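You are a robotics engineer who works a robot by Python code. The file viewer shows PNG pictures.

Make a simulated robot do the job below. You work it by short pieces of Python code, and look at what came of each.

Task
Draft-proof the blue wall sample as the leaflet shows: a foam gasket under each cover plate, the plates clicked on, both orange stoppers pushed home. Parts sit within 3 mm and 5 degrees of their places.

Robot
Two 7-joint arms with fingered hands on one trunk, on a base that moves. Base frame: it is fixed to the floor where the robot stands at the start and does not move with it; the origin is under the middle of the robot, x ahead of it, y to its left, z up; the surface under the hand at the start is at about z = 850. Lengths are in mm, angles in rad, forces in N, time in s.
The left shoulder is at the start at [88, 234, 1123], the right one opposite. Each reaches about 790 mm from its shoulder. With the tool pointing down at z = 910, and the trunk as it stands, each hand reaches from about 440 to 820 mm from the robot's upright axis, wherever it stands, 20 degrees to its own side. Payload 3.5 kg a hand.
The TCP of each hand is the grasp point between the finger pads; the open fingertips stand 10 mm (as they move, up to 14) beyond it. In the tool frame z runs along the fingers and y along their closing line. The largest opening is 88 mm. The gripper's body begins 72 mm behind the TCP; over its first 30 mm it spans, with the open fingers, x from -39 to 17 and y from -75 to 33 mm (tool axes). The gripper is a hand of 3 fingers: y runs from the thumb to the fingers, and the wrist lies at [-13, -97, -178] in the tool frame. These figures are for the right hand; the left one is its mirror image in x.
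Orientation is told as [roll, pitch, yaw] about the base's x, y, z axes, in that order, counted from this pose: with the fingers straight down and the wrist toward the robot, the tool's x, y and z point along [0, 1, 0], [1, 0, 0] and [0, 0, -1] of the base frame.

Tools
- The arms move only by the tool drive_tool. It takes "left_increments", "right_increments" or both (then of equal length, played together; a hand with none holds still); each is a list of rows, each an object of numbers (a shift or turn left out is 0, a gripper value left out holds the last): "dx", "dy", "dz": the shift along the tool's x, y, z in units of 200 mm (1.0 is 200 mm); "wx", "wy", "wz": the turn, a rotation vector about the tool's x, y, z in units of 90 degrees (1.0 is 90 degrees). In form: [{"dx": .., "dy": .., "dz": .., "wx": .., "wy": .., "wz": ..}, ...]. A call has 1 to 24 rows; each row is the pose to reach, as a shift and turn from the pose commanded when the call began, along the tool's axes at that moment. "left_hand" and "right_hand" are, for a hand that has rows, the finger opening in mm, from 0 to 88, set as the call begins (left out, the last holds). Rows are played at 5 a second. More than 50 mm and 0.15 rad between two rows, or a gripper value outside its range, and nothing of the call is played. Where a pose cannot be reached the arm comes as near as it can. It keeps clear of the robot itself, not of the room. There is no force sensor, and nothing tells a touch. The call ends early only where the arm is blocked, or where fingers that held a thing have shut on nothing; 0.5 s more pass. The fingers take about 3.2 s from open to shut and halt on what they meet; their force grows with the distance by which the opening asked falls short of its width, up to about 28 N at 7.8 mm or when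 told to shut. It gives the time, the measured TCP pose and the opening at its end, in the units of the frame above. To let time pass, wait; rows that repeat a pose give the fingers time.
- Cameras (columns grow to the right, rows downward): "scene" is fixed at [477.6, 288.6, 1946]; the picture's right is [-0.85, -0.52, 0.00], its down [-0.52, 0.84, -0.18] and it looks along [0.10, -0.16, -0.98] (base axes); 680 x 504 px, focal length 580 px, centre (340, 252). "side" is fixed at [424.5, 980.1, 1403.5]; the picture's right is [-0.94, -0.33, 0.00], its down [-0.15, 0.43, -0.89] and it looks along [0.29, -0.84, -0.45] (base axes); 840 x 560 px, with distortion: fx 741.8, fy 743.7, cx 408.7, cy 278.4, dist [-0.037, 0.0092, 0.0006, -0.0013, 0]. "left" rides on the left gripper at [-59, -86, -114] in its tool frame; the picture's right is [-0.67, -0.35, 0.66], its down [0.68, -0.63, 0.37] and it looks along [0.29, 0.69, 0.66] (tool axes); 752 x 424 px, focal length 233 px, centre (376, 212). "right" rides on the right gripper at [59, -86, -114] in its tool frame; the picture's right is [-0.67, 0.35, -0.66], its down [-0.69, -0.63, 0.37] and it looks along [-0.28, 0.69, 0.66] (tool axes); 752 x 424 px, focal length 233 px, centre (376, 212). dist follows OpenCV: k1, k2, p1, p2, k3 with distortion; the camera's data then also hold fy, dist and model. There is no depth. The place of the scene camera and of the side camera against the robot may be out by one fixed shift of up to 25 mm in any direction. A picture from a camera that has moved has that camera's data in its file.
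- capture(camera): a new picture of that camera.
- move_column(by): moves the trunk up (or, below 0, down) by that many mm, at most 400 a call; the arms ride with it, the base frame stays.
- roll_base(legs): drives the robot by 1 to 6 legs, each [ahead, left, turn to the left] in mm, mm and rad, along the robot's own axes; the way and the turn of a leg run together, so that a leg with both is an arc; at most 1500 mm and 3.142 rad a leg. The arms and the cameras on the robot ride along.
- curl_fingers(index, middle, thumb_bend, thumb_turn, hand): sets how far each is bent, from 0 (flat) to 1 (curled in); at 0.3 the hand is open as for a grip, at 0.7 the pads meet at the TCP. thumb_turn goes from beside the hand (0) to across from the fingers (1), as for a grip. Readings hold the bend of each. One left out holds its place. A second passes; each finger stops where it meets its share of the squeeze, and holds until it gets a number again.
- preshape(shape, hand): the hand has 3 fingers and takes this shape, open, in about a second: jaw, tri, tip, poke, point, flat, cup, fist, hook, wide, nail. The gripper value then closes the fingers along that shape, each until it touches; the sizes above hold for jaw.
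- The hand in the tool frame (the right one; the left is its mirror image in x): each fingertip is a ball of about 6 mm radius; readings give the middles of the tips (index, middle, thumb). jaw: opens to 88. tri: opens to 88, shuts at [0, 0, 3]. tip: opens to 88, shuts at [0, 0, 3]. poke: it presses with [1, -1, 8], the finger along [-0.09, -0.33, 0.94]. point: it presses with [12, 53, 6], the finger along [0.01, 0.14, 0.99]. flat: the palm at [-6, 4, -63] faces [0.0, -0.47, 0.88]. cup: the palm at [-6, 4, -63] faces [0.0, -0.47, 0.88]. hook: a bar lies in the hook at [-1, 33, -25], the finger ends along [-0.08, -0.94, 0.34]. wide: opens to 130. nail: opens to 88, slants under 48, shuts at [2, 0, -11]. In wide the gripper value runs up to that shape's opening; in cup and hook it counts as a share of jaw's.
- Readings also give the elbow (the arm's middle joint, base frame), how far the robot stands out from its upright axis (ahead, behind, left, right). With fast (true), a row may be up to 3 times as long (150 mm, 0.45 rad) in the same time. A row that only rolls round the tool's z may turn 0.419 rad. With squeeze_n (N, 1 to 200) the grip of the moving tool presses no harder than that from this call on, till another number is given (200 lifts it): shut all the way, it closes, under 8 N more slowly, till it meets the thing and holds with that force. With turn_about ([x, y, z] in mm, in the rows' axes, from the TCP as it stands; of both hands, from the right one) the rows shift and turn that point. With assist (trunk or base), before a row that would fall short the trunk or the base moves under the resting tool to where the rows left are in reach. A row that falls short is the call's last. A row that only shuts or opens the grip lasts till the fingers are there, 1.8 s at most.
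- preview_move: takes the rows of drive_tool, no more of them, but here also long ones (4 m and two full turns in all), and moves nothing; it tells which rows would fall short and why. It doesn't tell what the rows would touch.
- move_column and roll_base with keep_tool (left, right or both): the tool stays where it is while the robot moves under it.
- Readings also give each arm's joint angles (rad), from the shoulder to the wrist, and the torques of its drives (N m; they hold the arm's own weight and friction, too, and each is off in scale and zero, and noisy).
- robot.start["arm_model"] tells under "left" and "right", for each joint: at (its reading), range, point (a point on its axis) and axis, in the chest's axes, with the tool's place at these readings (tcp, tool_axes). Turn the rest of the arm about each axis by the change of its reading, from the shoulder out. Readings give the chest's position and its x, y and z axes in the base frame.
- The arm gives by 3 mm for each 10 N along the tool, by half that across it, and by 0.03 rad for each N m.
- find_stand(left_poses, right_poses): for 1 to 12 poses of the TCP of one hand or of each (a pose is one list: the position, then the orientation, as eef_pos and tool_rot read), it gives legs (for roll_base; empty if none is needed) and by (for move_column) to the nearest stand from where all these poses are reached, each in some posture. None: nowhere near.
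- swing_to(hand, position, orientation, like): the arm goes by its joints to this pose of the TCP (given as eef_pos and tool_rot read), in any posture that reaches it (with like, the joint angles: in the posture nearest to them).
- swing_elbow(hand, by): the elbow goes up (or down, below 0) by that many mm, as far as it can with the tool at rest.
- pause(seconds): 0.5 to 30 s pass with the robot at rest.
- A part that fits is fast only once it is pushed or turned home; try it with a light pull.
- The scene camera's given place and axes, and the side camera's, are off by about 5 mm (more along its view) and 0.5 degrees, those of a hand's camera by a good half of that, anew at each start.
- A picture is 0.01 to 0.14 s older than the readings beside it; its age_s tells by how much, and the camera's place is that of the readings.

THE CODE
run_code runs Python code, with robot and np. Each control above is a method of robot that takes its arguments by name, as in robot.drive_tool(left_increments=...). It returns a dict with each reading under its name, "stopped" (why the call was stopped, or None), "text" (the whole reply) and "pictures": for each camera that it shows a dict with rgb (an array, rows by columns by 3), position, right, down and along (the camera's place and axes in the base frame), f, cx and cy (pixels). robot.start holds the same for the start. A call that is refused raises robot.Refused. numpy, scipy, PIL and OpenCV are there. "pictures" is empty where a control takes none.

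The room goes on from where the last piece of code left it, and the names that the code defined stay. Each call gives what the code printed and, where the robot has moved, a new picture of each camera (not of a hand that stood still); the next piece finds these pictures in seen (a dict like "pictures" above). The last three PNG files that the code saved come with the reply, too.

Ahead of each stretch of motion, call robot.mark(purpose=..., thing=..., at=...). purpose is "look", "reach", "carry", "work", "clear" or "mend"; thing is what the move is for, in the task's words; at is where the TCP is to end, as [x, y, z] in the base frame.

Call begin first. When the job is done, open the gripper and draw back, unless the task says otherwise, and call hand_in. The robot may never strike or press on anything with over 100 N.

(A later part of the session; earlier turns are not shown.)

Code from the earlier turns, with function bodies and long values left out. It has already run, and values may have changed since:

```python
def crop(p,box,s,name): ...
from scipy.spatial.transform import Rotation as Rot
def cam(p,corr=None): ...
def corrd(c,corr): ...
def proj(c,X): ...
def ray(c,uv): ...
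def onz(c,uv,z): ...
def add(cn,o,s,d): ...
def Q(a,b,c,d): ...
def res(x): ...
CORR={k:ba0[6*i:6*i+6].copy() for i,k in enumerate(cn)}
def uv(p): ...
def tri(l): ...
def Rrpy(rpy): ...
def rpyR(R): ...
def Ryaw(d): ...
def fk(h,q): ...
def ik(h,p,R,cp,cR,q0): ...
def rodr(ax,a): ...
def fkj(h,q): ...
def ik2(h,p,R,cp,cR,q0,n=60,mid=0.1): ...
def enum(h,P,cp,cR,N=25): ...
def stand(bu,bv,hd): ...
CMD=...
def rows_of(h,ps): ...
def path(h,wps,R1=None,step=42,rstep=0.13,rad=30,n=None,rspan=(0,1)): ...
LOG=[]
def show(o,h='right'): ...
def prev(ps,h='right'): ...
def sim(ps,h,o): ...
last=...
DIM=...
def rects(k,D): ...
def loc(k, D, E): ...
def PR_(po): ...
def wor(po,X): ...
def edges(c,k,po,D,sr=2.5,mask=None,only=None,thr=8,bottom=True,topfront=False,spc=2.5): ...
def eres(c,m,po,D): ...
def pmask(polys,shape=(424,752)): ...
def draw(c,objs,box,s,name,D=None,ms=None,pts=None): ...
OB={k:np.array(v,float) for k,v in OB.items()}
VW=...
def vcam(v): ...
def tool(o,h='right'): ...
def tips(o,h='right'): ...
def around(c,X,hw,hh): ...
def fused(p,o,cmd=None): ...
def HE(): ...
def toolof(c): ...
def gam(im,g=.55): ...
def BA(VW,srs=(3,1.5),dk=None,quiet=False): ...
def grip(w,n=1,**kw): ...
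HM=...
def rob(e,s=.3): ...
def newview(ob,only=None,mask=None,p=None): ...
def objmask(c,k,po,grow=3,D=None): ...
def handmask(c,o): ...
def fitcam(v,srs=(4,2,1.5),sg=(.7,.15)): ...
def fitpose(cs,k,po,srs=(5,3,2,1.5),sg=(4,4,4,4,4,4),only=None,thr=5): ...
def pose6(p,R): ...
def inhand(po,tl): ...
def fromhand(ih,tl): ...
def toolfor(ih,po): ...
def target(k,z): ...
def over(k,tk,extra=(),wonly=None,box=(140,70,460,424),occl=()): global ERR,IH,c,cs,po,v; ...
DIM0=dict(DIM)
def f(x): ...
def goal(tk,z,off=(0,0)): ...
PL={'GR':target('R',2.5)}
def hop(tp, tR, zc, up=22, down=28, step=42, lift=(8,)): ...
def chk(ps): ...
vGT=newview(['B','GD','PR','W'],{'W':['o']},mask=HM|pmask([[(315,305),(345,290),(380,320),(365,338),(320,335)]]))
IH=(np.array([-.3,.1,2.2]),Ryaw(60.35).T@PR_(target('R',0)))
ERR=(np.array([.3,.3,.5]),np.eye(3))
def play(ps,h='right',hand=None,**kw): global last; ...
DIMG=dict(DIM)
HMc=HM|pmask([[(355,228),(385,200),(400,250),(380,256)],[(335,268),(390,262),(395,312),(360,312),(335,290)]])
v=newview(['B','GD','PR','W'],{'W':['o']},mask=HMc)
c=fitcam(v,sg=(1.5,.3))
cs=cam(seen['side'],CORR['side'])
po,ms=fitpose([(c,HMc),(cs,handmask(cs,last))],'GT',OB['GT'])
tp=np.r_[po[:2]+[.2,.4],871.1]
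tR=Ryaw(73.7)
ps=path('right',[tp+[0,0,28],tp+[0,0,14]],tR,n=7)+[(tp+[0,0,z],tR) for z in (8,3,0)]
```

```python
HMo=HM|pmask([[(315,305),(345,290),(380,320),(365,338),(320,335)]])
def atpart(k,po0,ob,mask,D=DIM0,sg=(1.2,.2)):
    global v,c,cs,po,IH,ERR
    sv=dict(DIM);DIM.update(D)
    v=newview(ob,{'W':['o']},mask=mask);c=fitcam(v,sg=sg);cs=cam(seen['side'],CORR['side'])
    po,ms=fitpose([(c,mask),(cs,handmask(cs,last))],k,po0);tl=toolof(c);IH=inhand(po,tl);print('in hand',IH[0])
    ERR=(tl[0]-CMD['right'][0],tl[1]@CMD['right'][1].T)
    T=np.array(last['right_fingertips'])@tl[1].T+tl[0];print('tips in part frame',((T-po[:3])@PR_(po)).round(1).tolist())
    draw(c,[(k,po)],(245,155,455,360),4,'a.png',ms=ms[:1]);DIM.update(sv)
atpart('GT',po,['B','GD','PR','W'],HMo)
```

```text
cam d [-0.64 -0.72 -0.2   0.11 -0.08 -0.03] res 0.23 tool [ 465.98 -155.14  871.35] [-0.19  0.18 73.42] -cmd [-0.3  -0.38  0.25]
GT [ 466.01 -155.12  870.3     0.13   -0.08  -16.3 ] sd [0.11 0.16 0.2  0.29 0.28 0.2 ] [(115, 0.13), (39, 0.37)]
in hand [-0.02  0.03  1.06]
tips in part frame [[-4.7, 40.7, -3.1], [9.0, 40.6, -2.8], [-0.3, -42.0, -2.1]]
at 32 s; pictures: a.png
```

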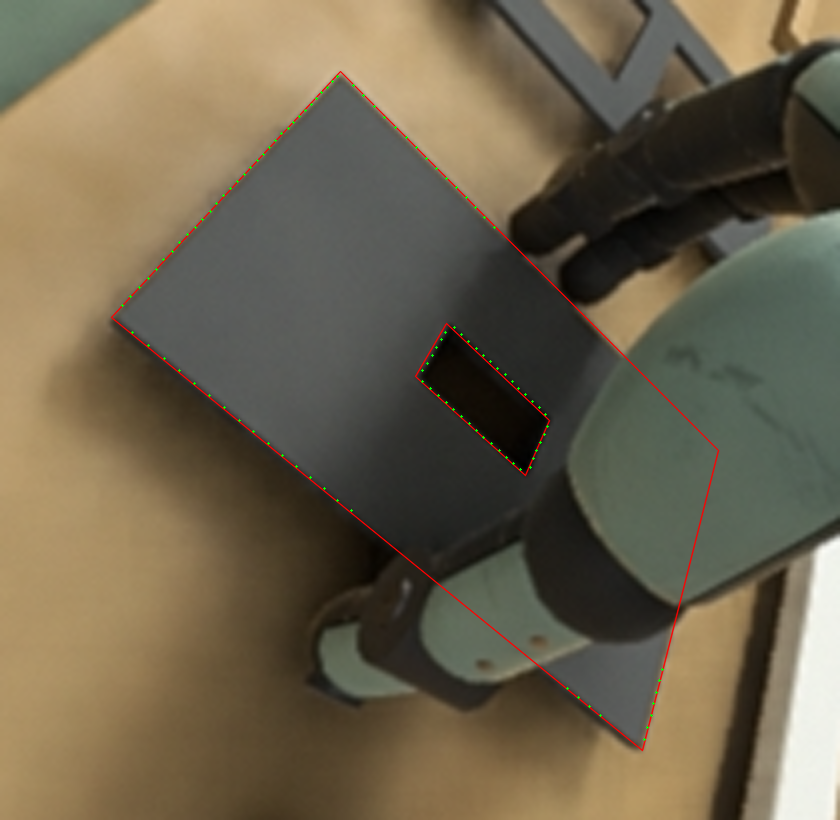

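```python
o=grip(0,squeeze_n=6)
def snap():
    global seen
    seen={k:robot.capture(camera=k)['pictures'][k] for k in ['right','side','scene']}
snap();atpart('GT',po,['B','GD','PR','W'],HM)
```

```text
t 34.0 stopped None | pos [466.8, -156.1, 871.7] rot [-0.17  0.29 73.51] w 49.8 tips [[5.4, 26.8, 2.9], [-8.6, 27.5, 2.6], [-0.1, -33.4, 3.4]]
   cmd [ 466.28 -154.76  871.1 ] [ 0.   0.  73.7] q [0.719, 1.672, -0.817, 1.606, 2.777, -1.435, -1.211] tq [7.47, 10.45, 6.09, -0.37, 0.42, 0.04, 0.02] elbow [183.9, -192.2, 1134.6]
cam d [-0.65 -0.67 -0.21  0.1  -0.07 -0.02] res 0.24 tool [ 465.97 -155.18  871.39] [-0.19  0.2  73.45] -cmd [-0.3  -0.42  0.29]
GT [ 465.64 -155.4   869.72   -3.39   -1.41  -15.63] sd [0.12 0.24 0.3  0.73 0.39 0.21] [(62, 0.2), (26, 0.25)]
in hand [ 0.27 -0.3   1.67]
tips in part frame [[-4.7, 27.2, 0.4], [9.3, 27.7, 0.4], [-0.2, -32.9, -3.6]]
at 34 s; pictures: scene, right, side, a.png
```

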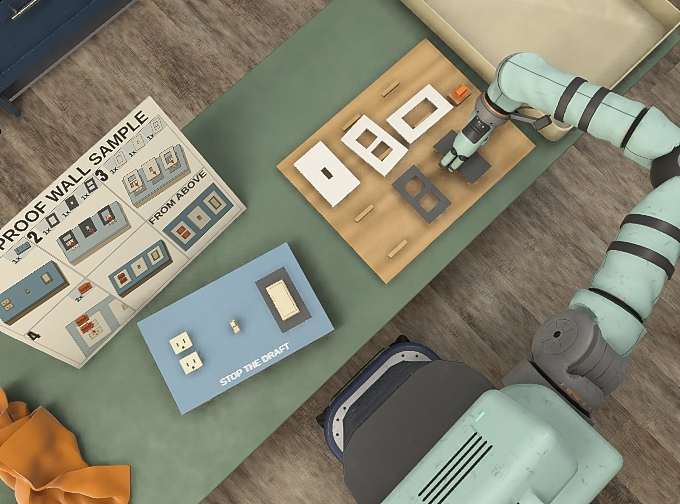

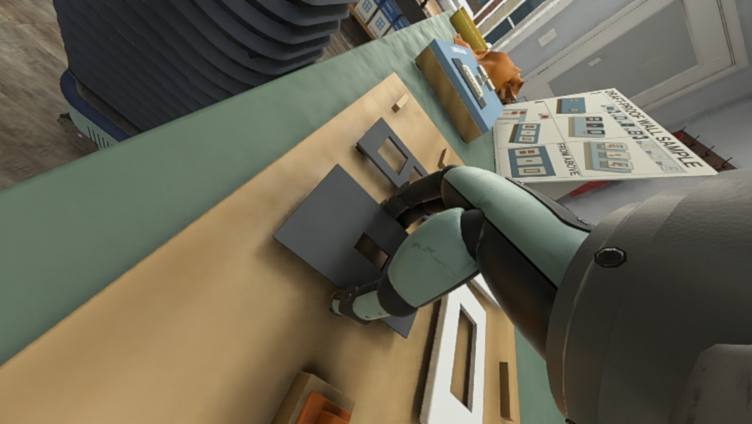

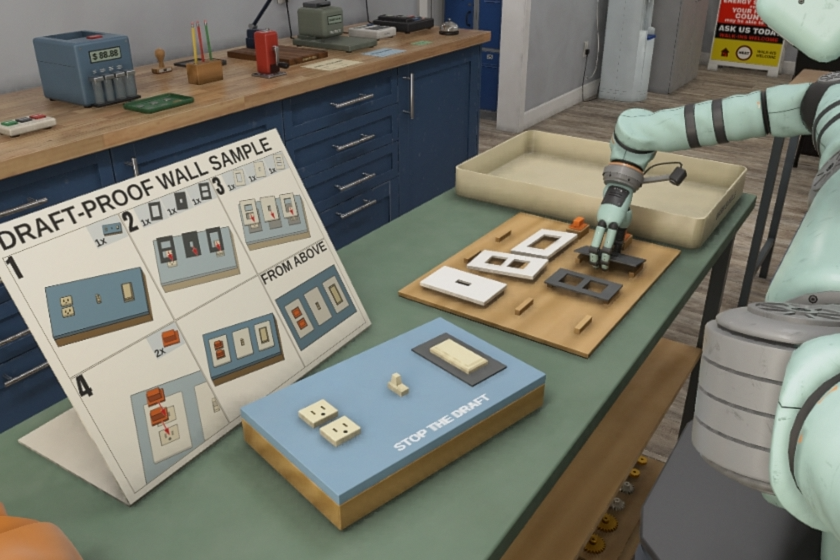

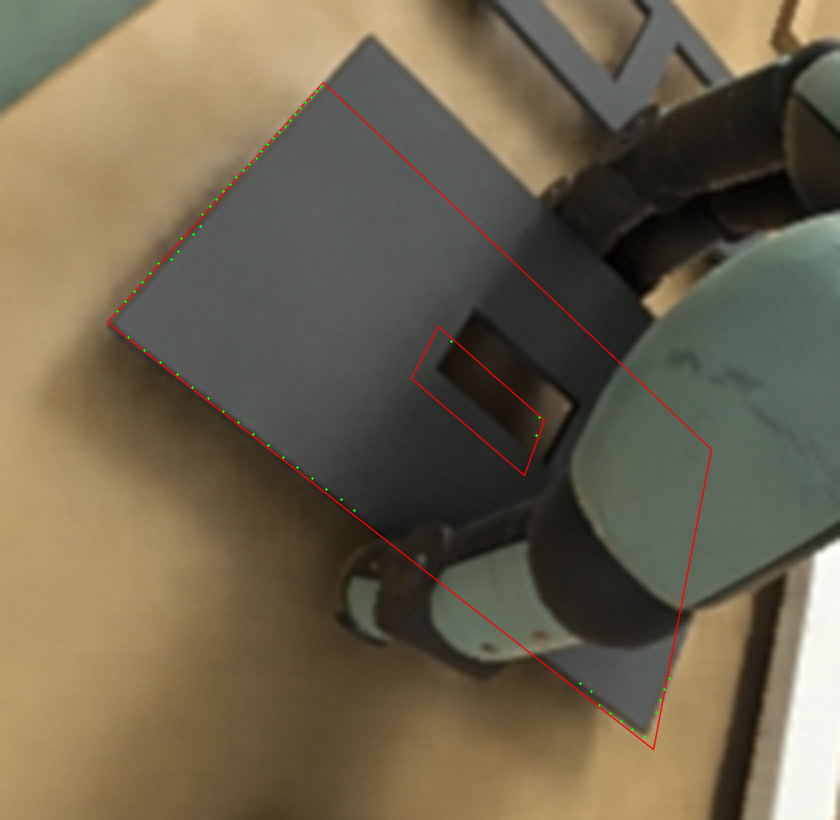

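```python
def Rx(d): return Rot.from_euler('x',d,degrees=True).as_matrix()
robot.mark(purpose='mend',thing='foam gasket for the toggle switch',at=[466.3,-154.8,871.7])
tp=CMD['right'][0]+[0,0,.6];tR=Ryaw(73.9)@Rx(-1.6)
o=play(path('right',[tp],tR,n=5),hand=67,squeeze_n=8)
snap();atpart('GT',np.array([466,-155.1,870.3,0,0,-16.3]),['B','GD','PR','W'],HMo)
```

```text
t 35.1 stopped None | pos [466.6, -155.9, 872.0] rot [ 0.   -1.09 73.91] w 67.5 tips [[5.7, 38.7, 3.1], [-9.2, 39.0, 2.1], [-0.8, -41.1, 2.6]]
   cmd [ 466.28 -154.76  871.7 ] [ 0.  -1.6 73.9] q [0.716, 1.663, -0.813, 1.585, 2.81, -1.459, -1.227] tq [7.71, 10.2, 6.01, -0.5, 0.36, 0.03, 0.07] elbow [183.6, -193.2, 1134.0]
cam d [-0.58 -0.59  0.26 -0.01  0.05  0.04] res 0.23 tool [ 465.77 -154.9   871.71] [-0.   -1.25 73.94] -cmd [-0.5  -0.14  0.01]
GT [ 464.59 -155.95  870.39    0.11   -0.25  -13.24] sd [0.12 0.16 0.21 0.29 0.28 0.19] [(109, 0.14), (38, 0.31)]
in hand [ 0.85 -1.37  1.29]
tips in part frame [[-2.9, 40.3, -1.0], [12.0, 39.8, -0.1], [-0.3, -39.7, -2.1]]
at 35 s; pictures: scene, right, side, a.png
```

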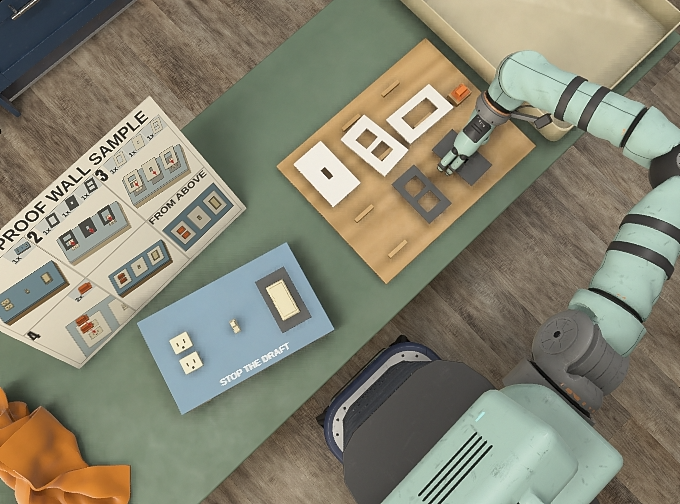

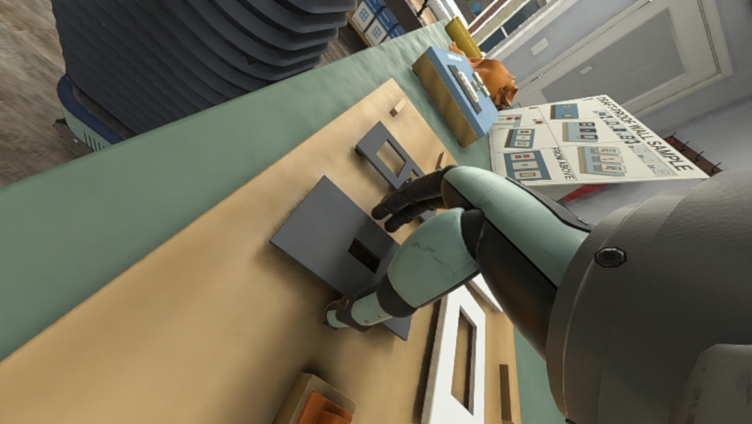

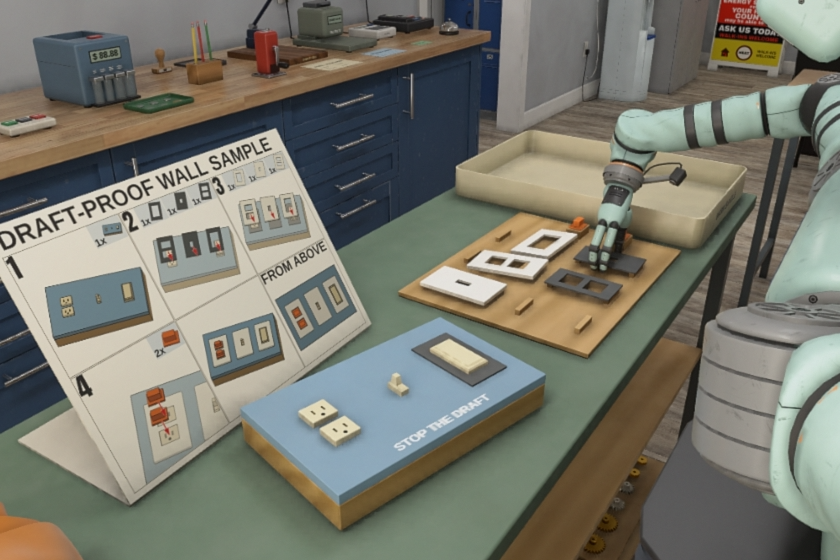

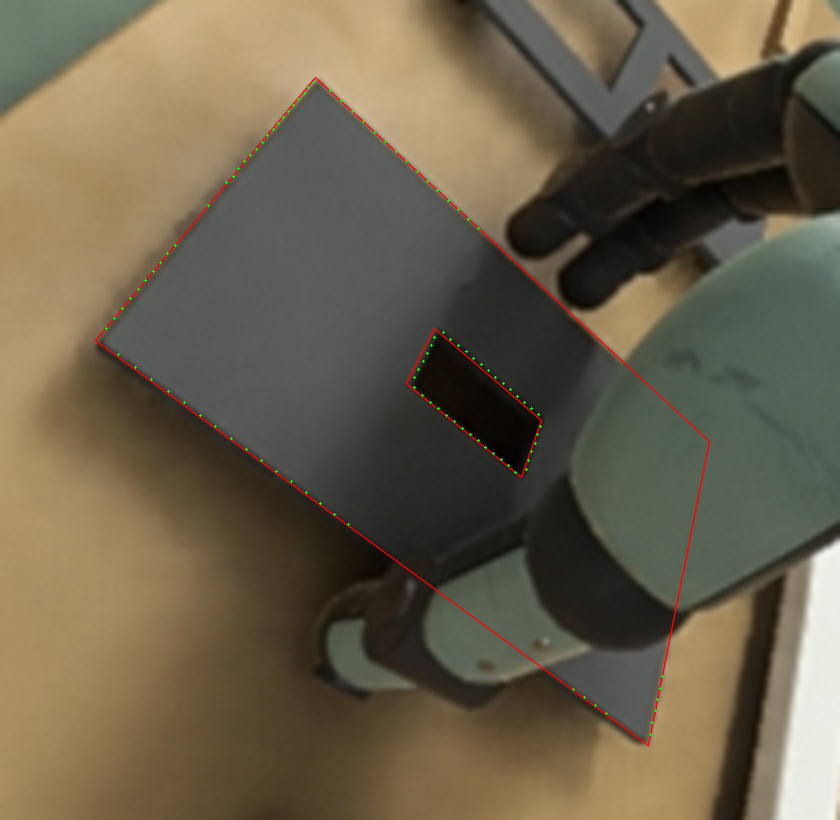

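```python
tp=CMD['right'][0]+[-.3,-.6,.4];tR=Ryaw(76.4)@Rx(-1.6)
o=play([(tp,tR)])
o=grip(0,squeeze_n=3)
snap();atpart('GT',po,['B','GD','PR','W'],HM)
```

```text
t 35.7 stopped None | pos [467.2, -157.2, 871.5] rot [-0.11 -1.43 76.15] w 66.9 tips [[5.7, 38.7, 3.1], [-9.2, 39.0, 2.1], [-0.9, -40.0, 3.3]]
   cmd [ 465.98 -155.36  872.1 ] [-0.  -1.6 76.4] q [0.726, 1.648, -0.812, 1.564, 2.82, -1.506, -1.243] tq [7.84, 10.65, 6.03, -0.3, 0.37, 0.07, 0.08] elbow [187.9, -192.1, 1130.4]
t 36.9 stopped None | pos [466.9, -157.3, 871.6] rot [-0.17 -1.38 76.15] w 55.1 tips [[5.1, 32.2, 3.7], [-8.9, 33.1, 3.0], [-0.1, -35.9, 2.3]]
   cmd [ 465.98 -155.36  872.1 ] [-0.  -1.6 76.4] q [0.724, 1.648, -0.812, 1.566, 2.82, -1.504, -1.241] tq [7.55, 10.66, 5.98, -0.37, 0.43, 0.05, 0.03] elbow [187.9, -192.1, 1130.4]
cam d [-0.57 -0.67 -0.22  0.04 -0.08 -0.04] res 0.22 tool [ 465.83 -156.22  871.73] [-0.15 -1.49 76.15] -cmd [-0.14 -0.86 -0.37]
GT [ 464.31 -157.6   870.54   -0.12   -0.03  -12.65] sd [0.11 0.16 0.2  0.28 0.27 0.2 ] [(111, 0.13), (36, 0.26)]
in hand [ 1.15 -1.73  1.13]
tips in part frame [[-3.2, 34.1, -1.6], [10.8, 34.6, -0.9], [0.5, -34.1, -2.1]]
at 37 s; pictures: scene, right, side, a.png
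```

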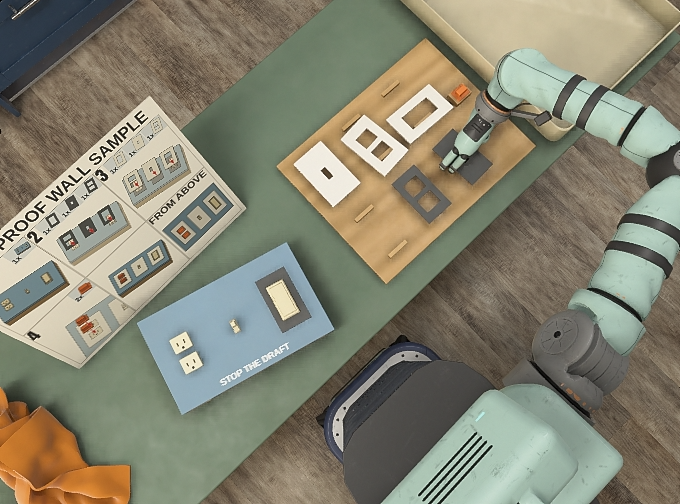

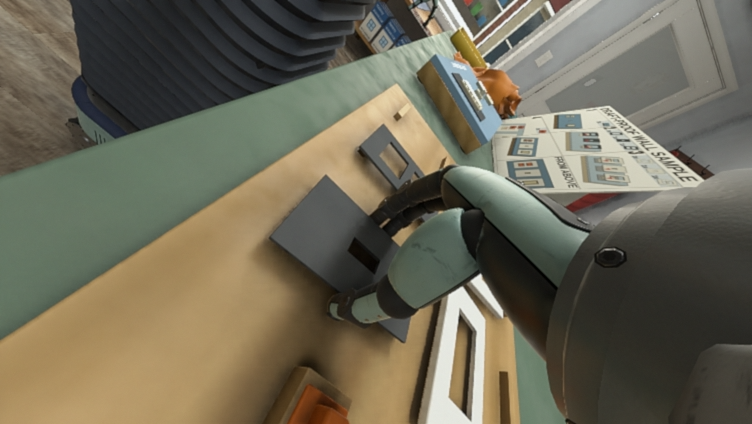

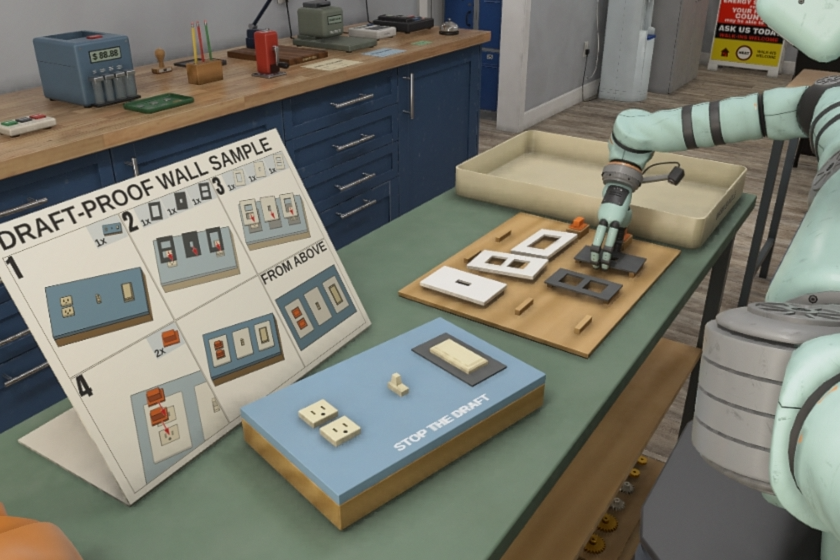

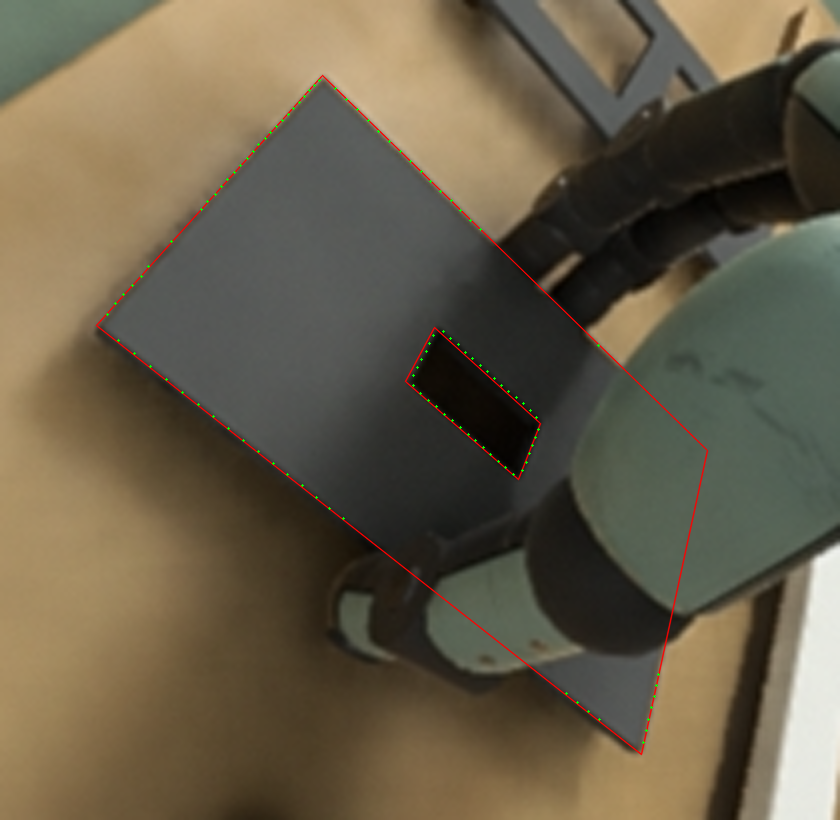

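```python
ERR=(np.array([.3,.1,.3]),np.eye(3))
tp,tR=goal('T',29);ps=hop(tp,tR,952,up=20,down=8);chk(ps)
robot.mark(purpose='carry',thing='foam gasket for the toggle switch',at=[float(tp[0]),float(tp[1]),907])
o=play(ps)
if not o['stopped']:
    snap();over('GT','T',occl=[('GR',PL['GR'])],box=(100,70,460,424))
```

```text
19 every row is in reach
t 41.5 stopped None | pos [657.3, 336.4, 926.9] rot [-0.11 -1.43 58.84] w 55.1 tips [[5.1, 32.2, 3.7], [-8.9, 33.1, 3.0], [-0.1, -35.9, 2.3]]
   cmd [656.09 336.77 927.61] [-0.12 -1.61 59.15] q [1.513, 0.52, -1.114, 1.665, 1.653, -1.208, 0.475] tq [14.26, 3.21, 6.65, 1.16, 0.1, 0.27, -0.01] elbow [471.2, -3.1, 1073.6]
cam d [ 0.15 -0.39 -0.24  0.02 -0.02 -0.04] res 0.02 tool [656.5  336.8  927.54] [-0.1  -1.53 58.95] -cmd [ 0.4   0.03 -0.07]
GT [654.71 335.92 926.77  -1.4   -0.24 -30.31] sd [0.19 0.22 0.33 0.46 0.49 0.24] [(117, 0.14)]
GT [654.82 336.05 926.63  -1.03  -0.31 -30.25] sd [0.09 0.1  0.12 0.31 0.24 0.16] [(118, 0.23), (68, 0.25), (32, 0.13)]
in hand [ 1.06 -1.53  0.87] rel target [ 0.21  0.18 28.9 ] [-1.03 -0.31 -0.6 ]
at 42 s; pictures: scene, right, side, a.png, b.png
```

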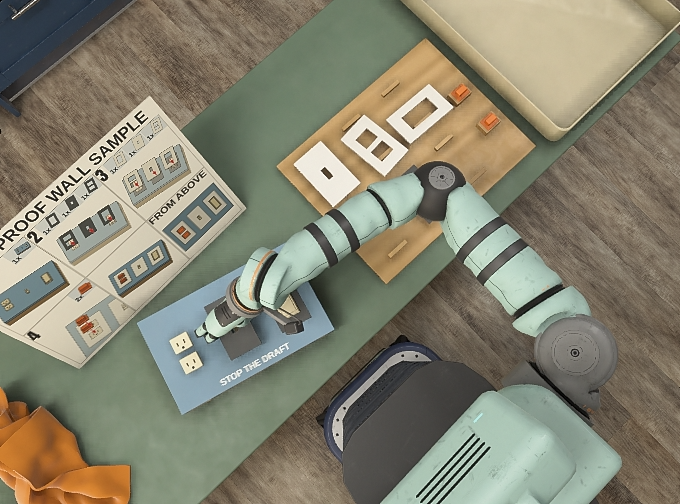

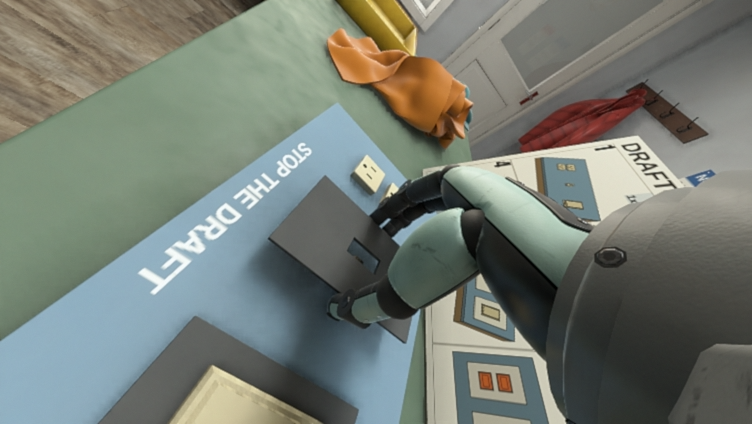

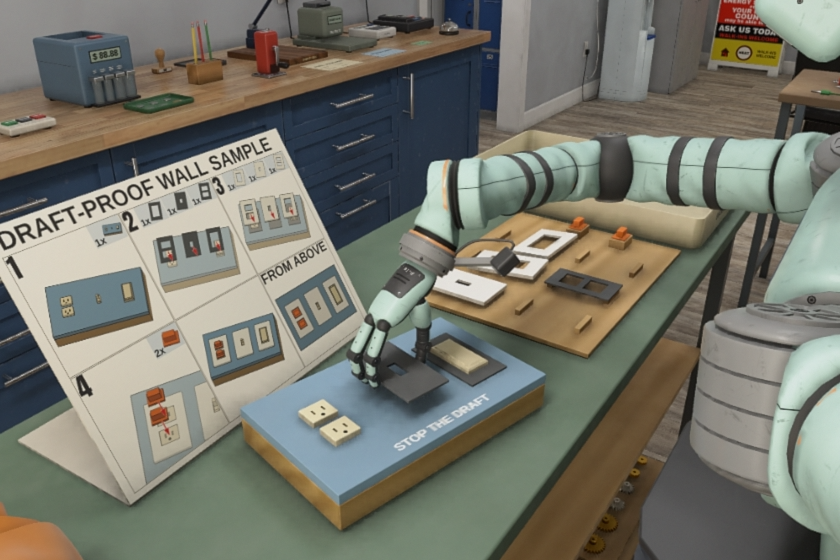

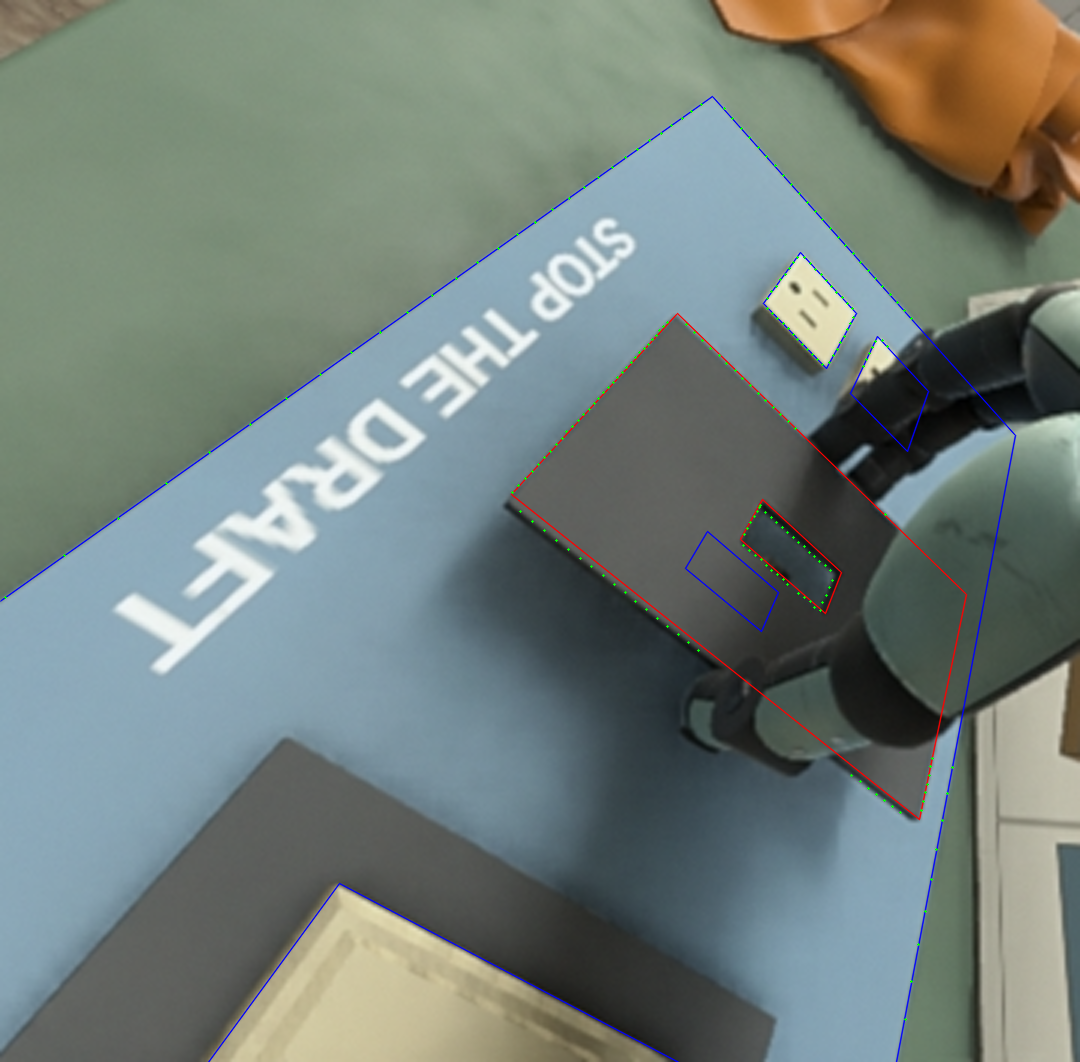

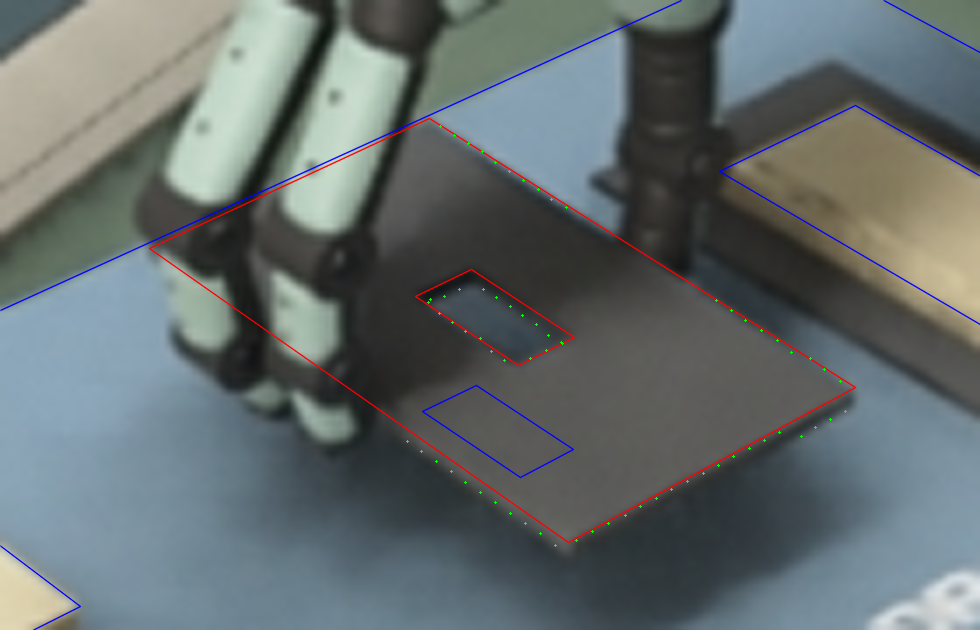

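```python
VW.append(v)
def goal2(tk,z,off=(0,0),keep=(0,0),dyaw=0):
    T=target(tk,z);T[:3]+=PR_(T)@np.r_[off,0];T[3:5]=keep;T[5]+=dyaw
    tp,tR=toolfor(IH,T);return tp-ERR[0],ERR[1].T@tR
tp,tR=goal2('T',7.9,keep=(-.7,0));print(tp,np.degrees(rpyR(tR)))
robot.mark(purpose='carry',thing='foam gasket for the toggle switch',at=tp.tolist())
o=play(path('right',[tp],tR,step=5,rspan=(0,.4)))
snap();over('GT','T',occl=[('GR',PL['GR'])],box=(100,70,460,424));crop(gam(seen['right']['rgb'],.7),(255,165,455,350),6,'a.png')
```

```text
[655.81 336.73 906.61] [ 0.2  -1.94 59.74]
t 43.2 stopped None | pos [657.4, 338.3, 907.9] rot [ 0.   -1.49 59.82] w 54.4 tips [[5.1, 32.2, 3.7], [-8.9, 33.1, 3.0], [0.6, -36.0, 2.6]]
   cmd [655.81 336.73 906.61] [ 0.2  -1.94 59.74] q [1.475, 0.506, -1.122, 1.646, 1.63, -1.182, 0.426] tq [12.0, 2.31, 3.95, 0.85, 0.08, -0.15, -0.08] elbow [468.4, -2.6, 1060.4]
cam d [ 0.32  0.17 -0.74  0.07  0.03  0.09] res 0.12 tool [656.74 336.95 908.22] [ 0.07 -1.57 59.8 ] -cmd [0.93 0.22 1.61]
GT [655.07 336.84 907.17  -1.61  -0.7  -29.65] sd [0.19 0.25 0.35 0.43 0.49 0.24] [(110, 0.11)]
GT [654.71 336.31 907.89  -2.12  -0.14 -29.64] sd [0.1  0.12 0.15 0.28 0.29 0.19] [(112, 0.13), (50, 0.31), (27, 0.13)]
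in hand [ 1.44 -1.59  0.3 ] rel target [-0.01  0.35 10.16] [-2.12 -0.14  0.01]
at 43 s; pictures: scene, right, side, b.png, a.png
```

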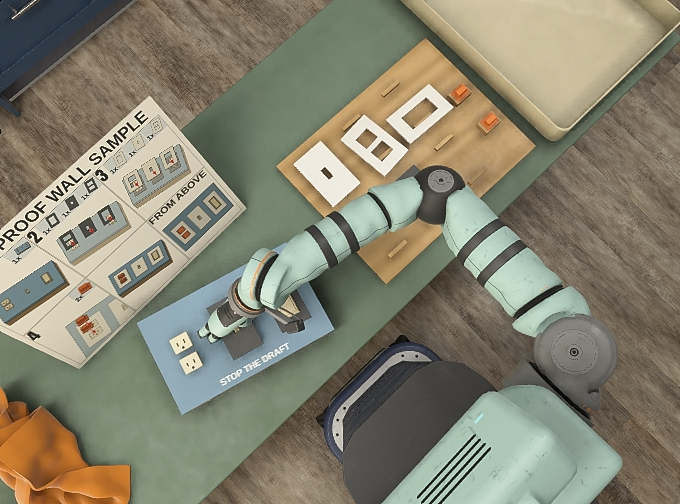

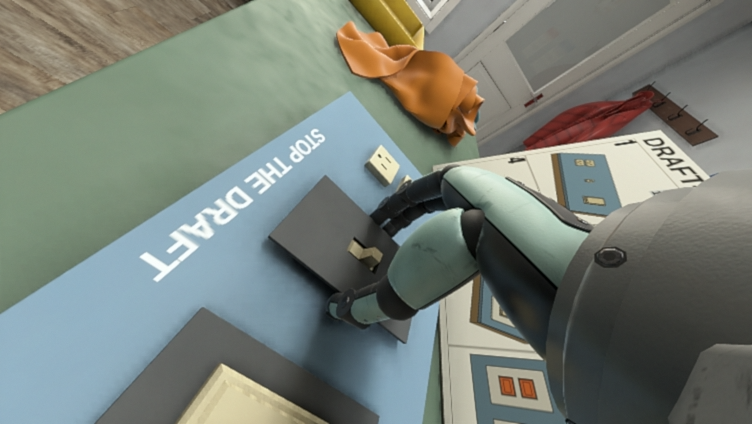

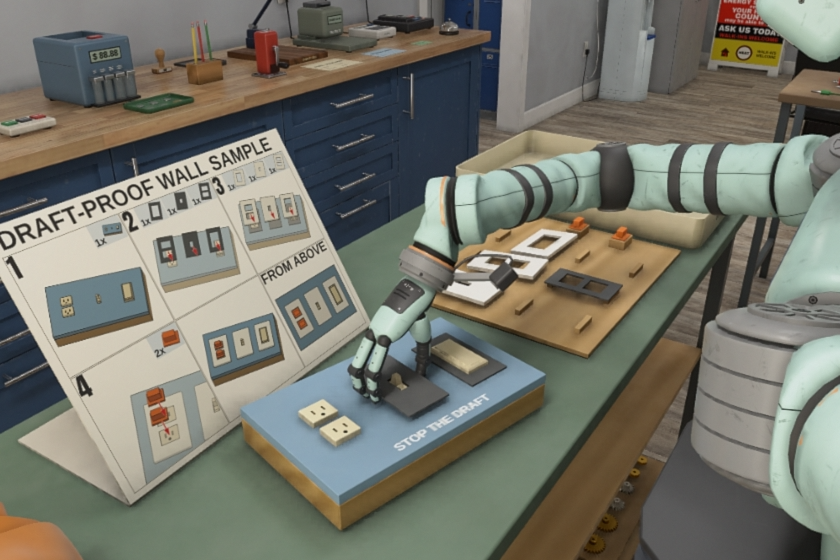

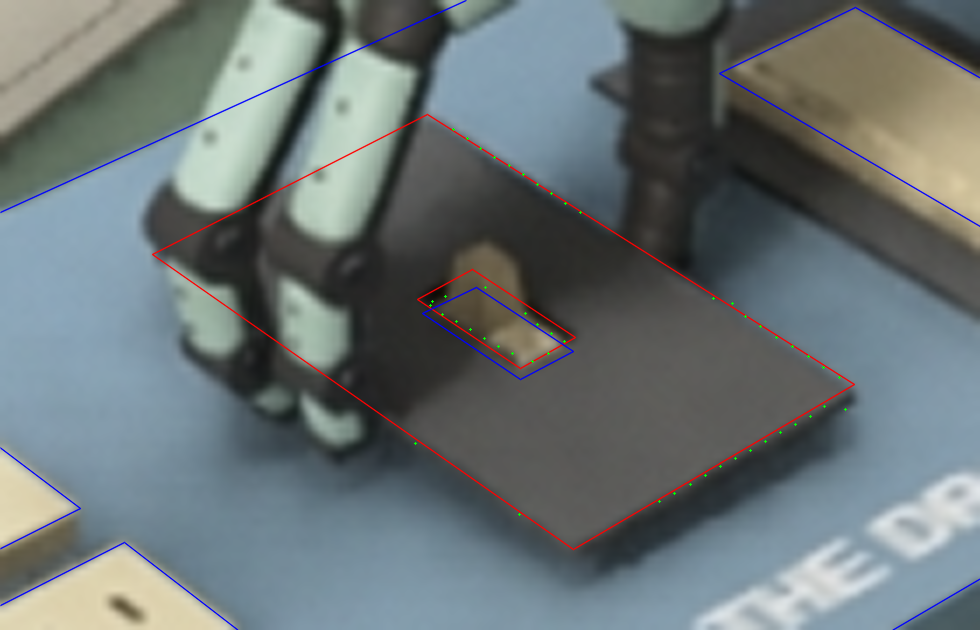

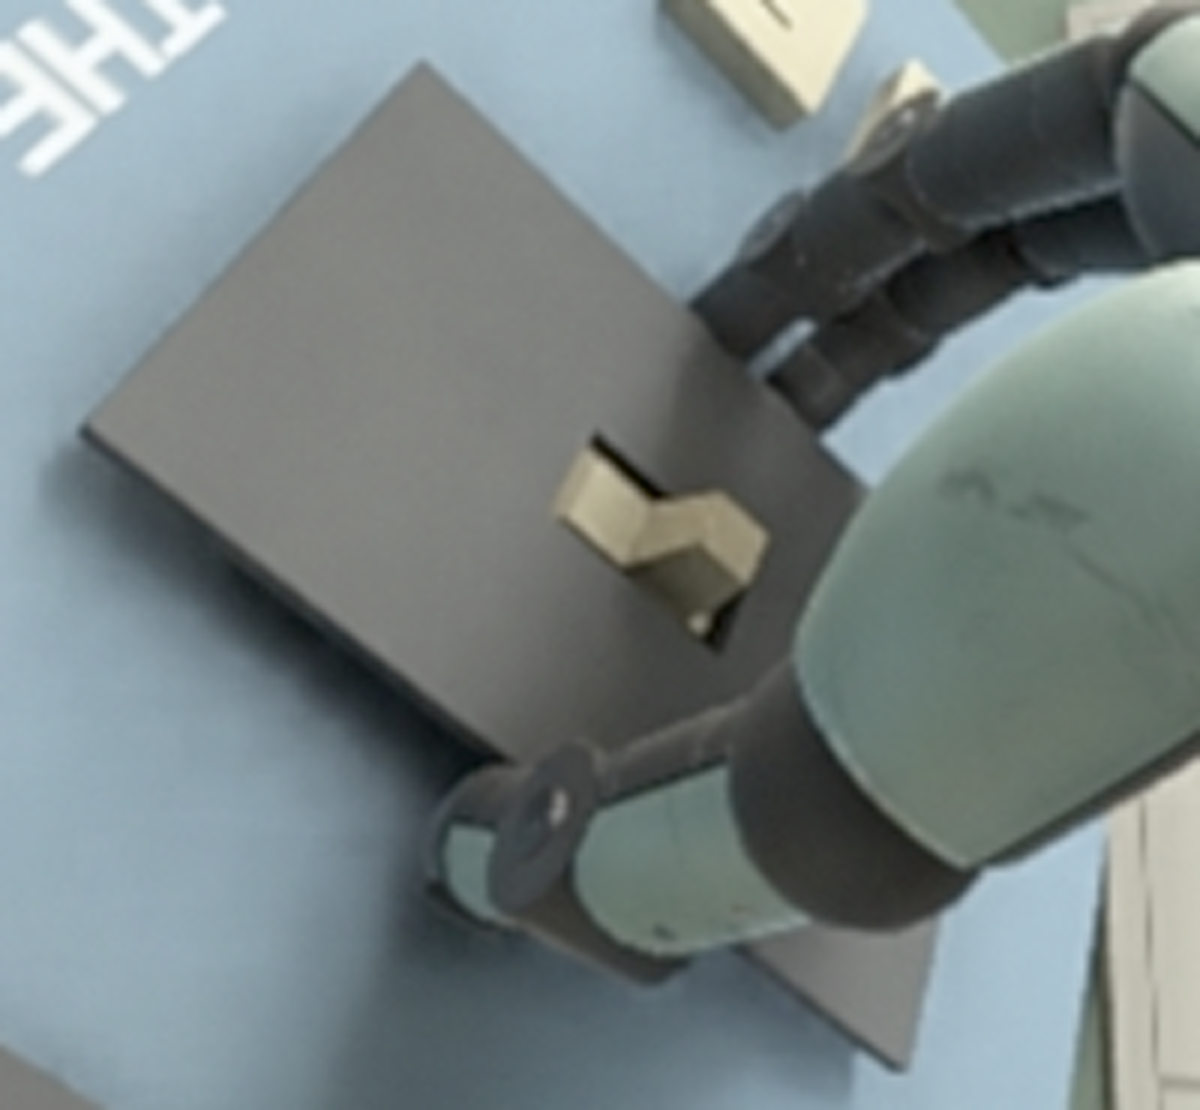

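```python
robot.mark(purpose='clear',thing='foam gasket for the toggle switch',at=[656,337,945])
o=grip(68,squeeze_n=8)
snap();crop(gam(seen['right']['rgb'],.7),(255,165,455,350),5,'a.png');crop(seen['side'],(330,335,470,435),7,'b.png')
```

```text
t 44.7 stopped None | pos [657.1, 337.1, 907.0] rot [ 0.06 -1.38 59.82] w 71.0 tips [[4.8, 39.4, 3.1], [-8.8, 39.3, 2.4], [0.0, -44.0, 3.4]]
   cmd [655.81 336.73 906.61] [ 0.2  -1.94 59.74] q [1.475, 0.506, -1.124, 1.646, 1.628, -1.18, 0.428] tq [11.7, 3.51, 4.45, 0.91, -0.03, -0.32, -0.09] elbow [466.9, -5.2, 1058.0]
at 45 s; pictures: scene, right, side, a.png, b.png
```

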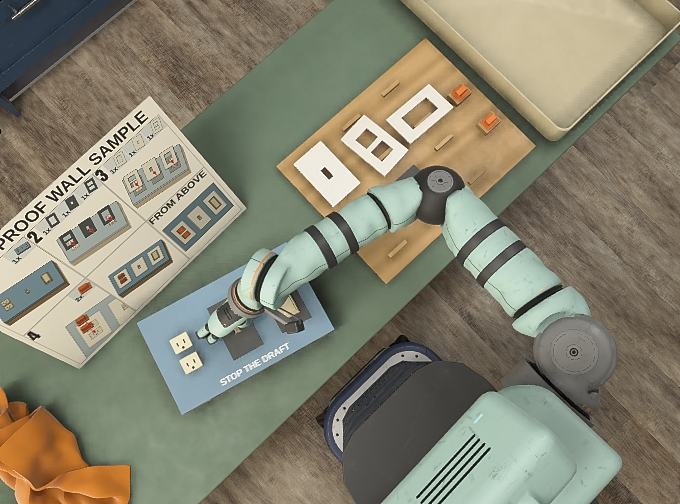

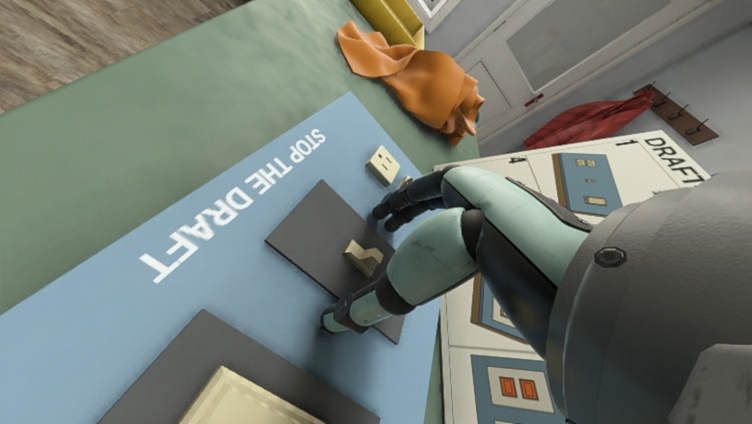

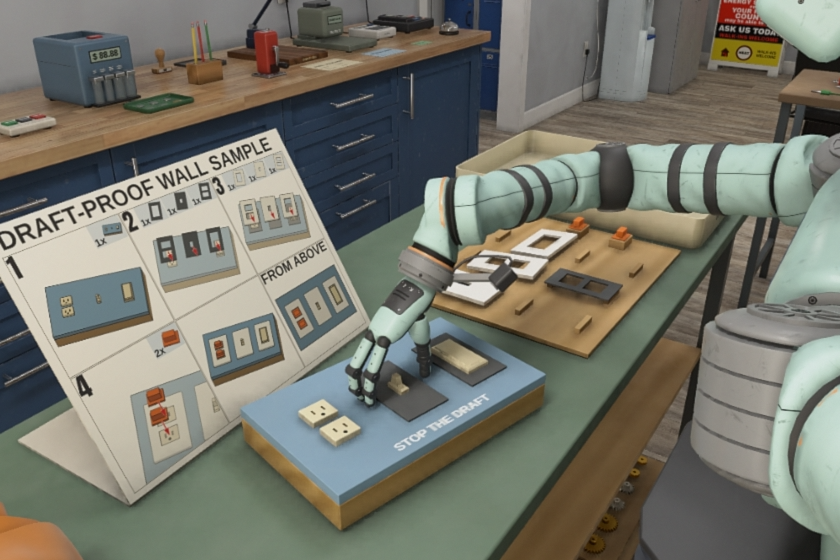

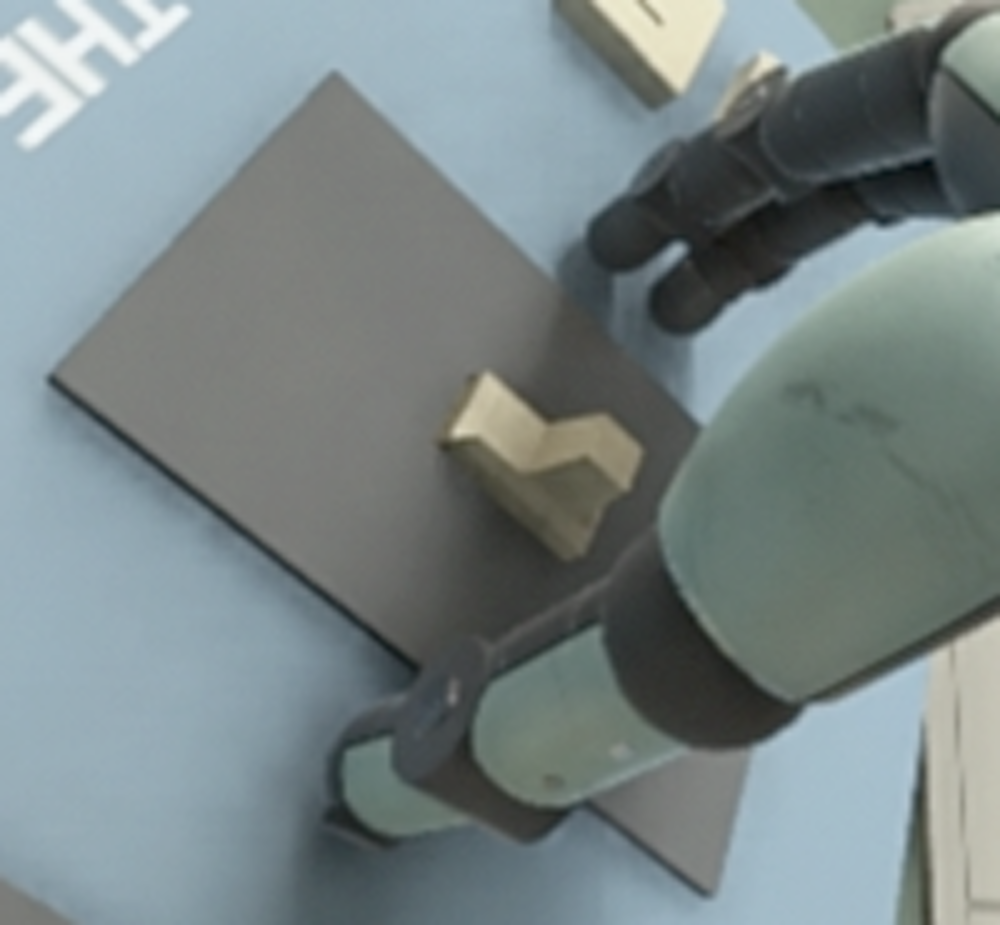

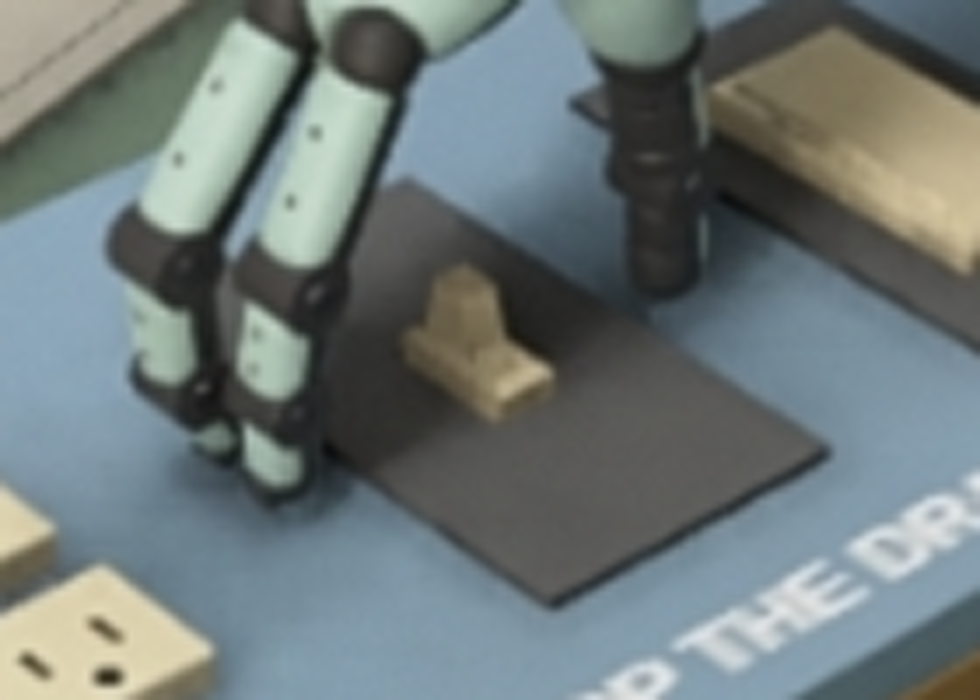

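```python
def seated(k,z,mask=None,hand=True,only=('o',)):
    cs=cam(seen['side'],CORR['side']);cc=cam(seen['scene'],CORR['scene']);vs=[(cs,handmask(cs,last)),(cc,handmask(cc,last))]
    if hand:
        v=newview(['W'],mask=mask);vs=[(fitcam(v),mask)]+vs
    T=target(k[1],z);po,ms=fitpose(vs,k,T,only=only);print(k,'rel target',PR_(T).T@(po[:3]-T[:3])+[0,0,z],po[3:]-T[3:]);return po
PL['GT']=seated('GT',2.5,HMo)
assert abs(PL['GT'][5]-OB['W'][5])<3 and PL['GT'][2]<902
tp=np.r_[OB['GD'][:2]+[0.4,1.0],871.7];ps=hop(tp,Ryaw(73.9)@Rx(-1.4),948,up=18);chk(ps)
robot.mark(purpose='reach',thing='foam gasket for the outlet',at=tp.tolist())
o=play(ps)
snap();atpart('GD',OB['GD'],['B','PD','PT','W'],HMo)
```

```text
cam d [ 0.84 -0.7  -0.34  0.05  0.15  0.02] res 0.12 tool [656.71 337.36 907.84] [ 0.21 -1.44 59.83] -cmd [0.9  0.63 1.23]
GT [654.79 336.05 900.93   0.23  -0.01 -29.71] sd [0.09 0.09 0.13 0.24 0.19 0.14] [(91, 0.08), (55, 0.13), (28, 0.12)]
GT rel target [0.2  0.16 3.21] [ 0.23 -0.01 -0.06]
17 every row is in reach
t 48.5 stopped None | pos [495.0, -53.1, 871.5] rot [-0.23 -1.26 73.91] w 68.2 tips [[4.8, 39.4, 3.1], [-8.8, 39.3, 2.4], [0.0, -41.0, 3.2]]
   cmd [495.37 -52.3  871.7 ] [ 0.  -1.4 73.9] q [0.691, 1.532, -0.665, 1.857, 2.515, -1.302, -0.892] tq [8.08, 9.34, 6.23, 0.77, 0.34, 0.21, 0.08] elbow [199.3, -193.2, 1103.8]
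cam d [ 0.09  0.09  0.66  0.   -0.04  0.03] res 0.25 tool [495.86 -52.49 871.36] [-0.2  -1.32 73.88] -cmd [ 0.49 -0.19 -0.34]
GD [494.79 -52.89 870.43  -0.2    0.18 -16.3 ] sd [0.09 0.14 0.16 0.23 0.23 0.19] [(168, 0.13), (56, 0.25)]
in hand [ 0.91 -0.7   0.91]
tips in part frame [[-4.0, 40.1, -1.1], [9.6, 40.1, -0.4], [1.1, -40.2, -3.4]]
at 49 s; pictures: scene, right, side, a.png
```

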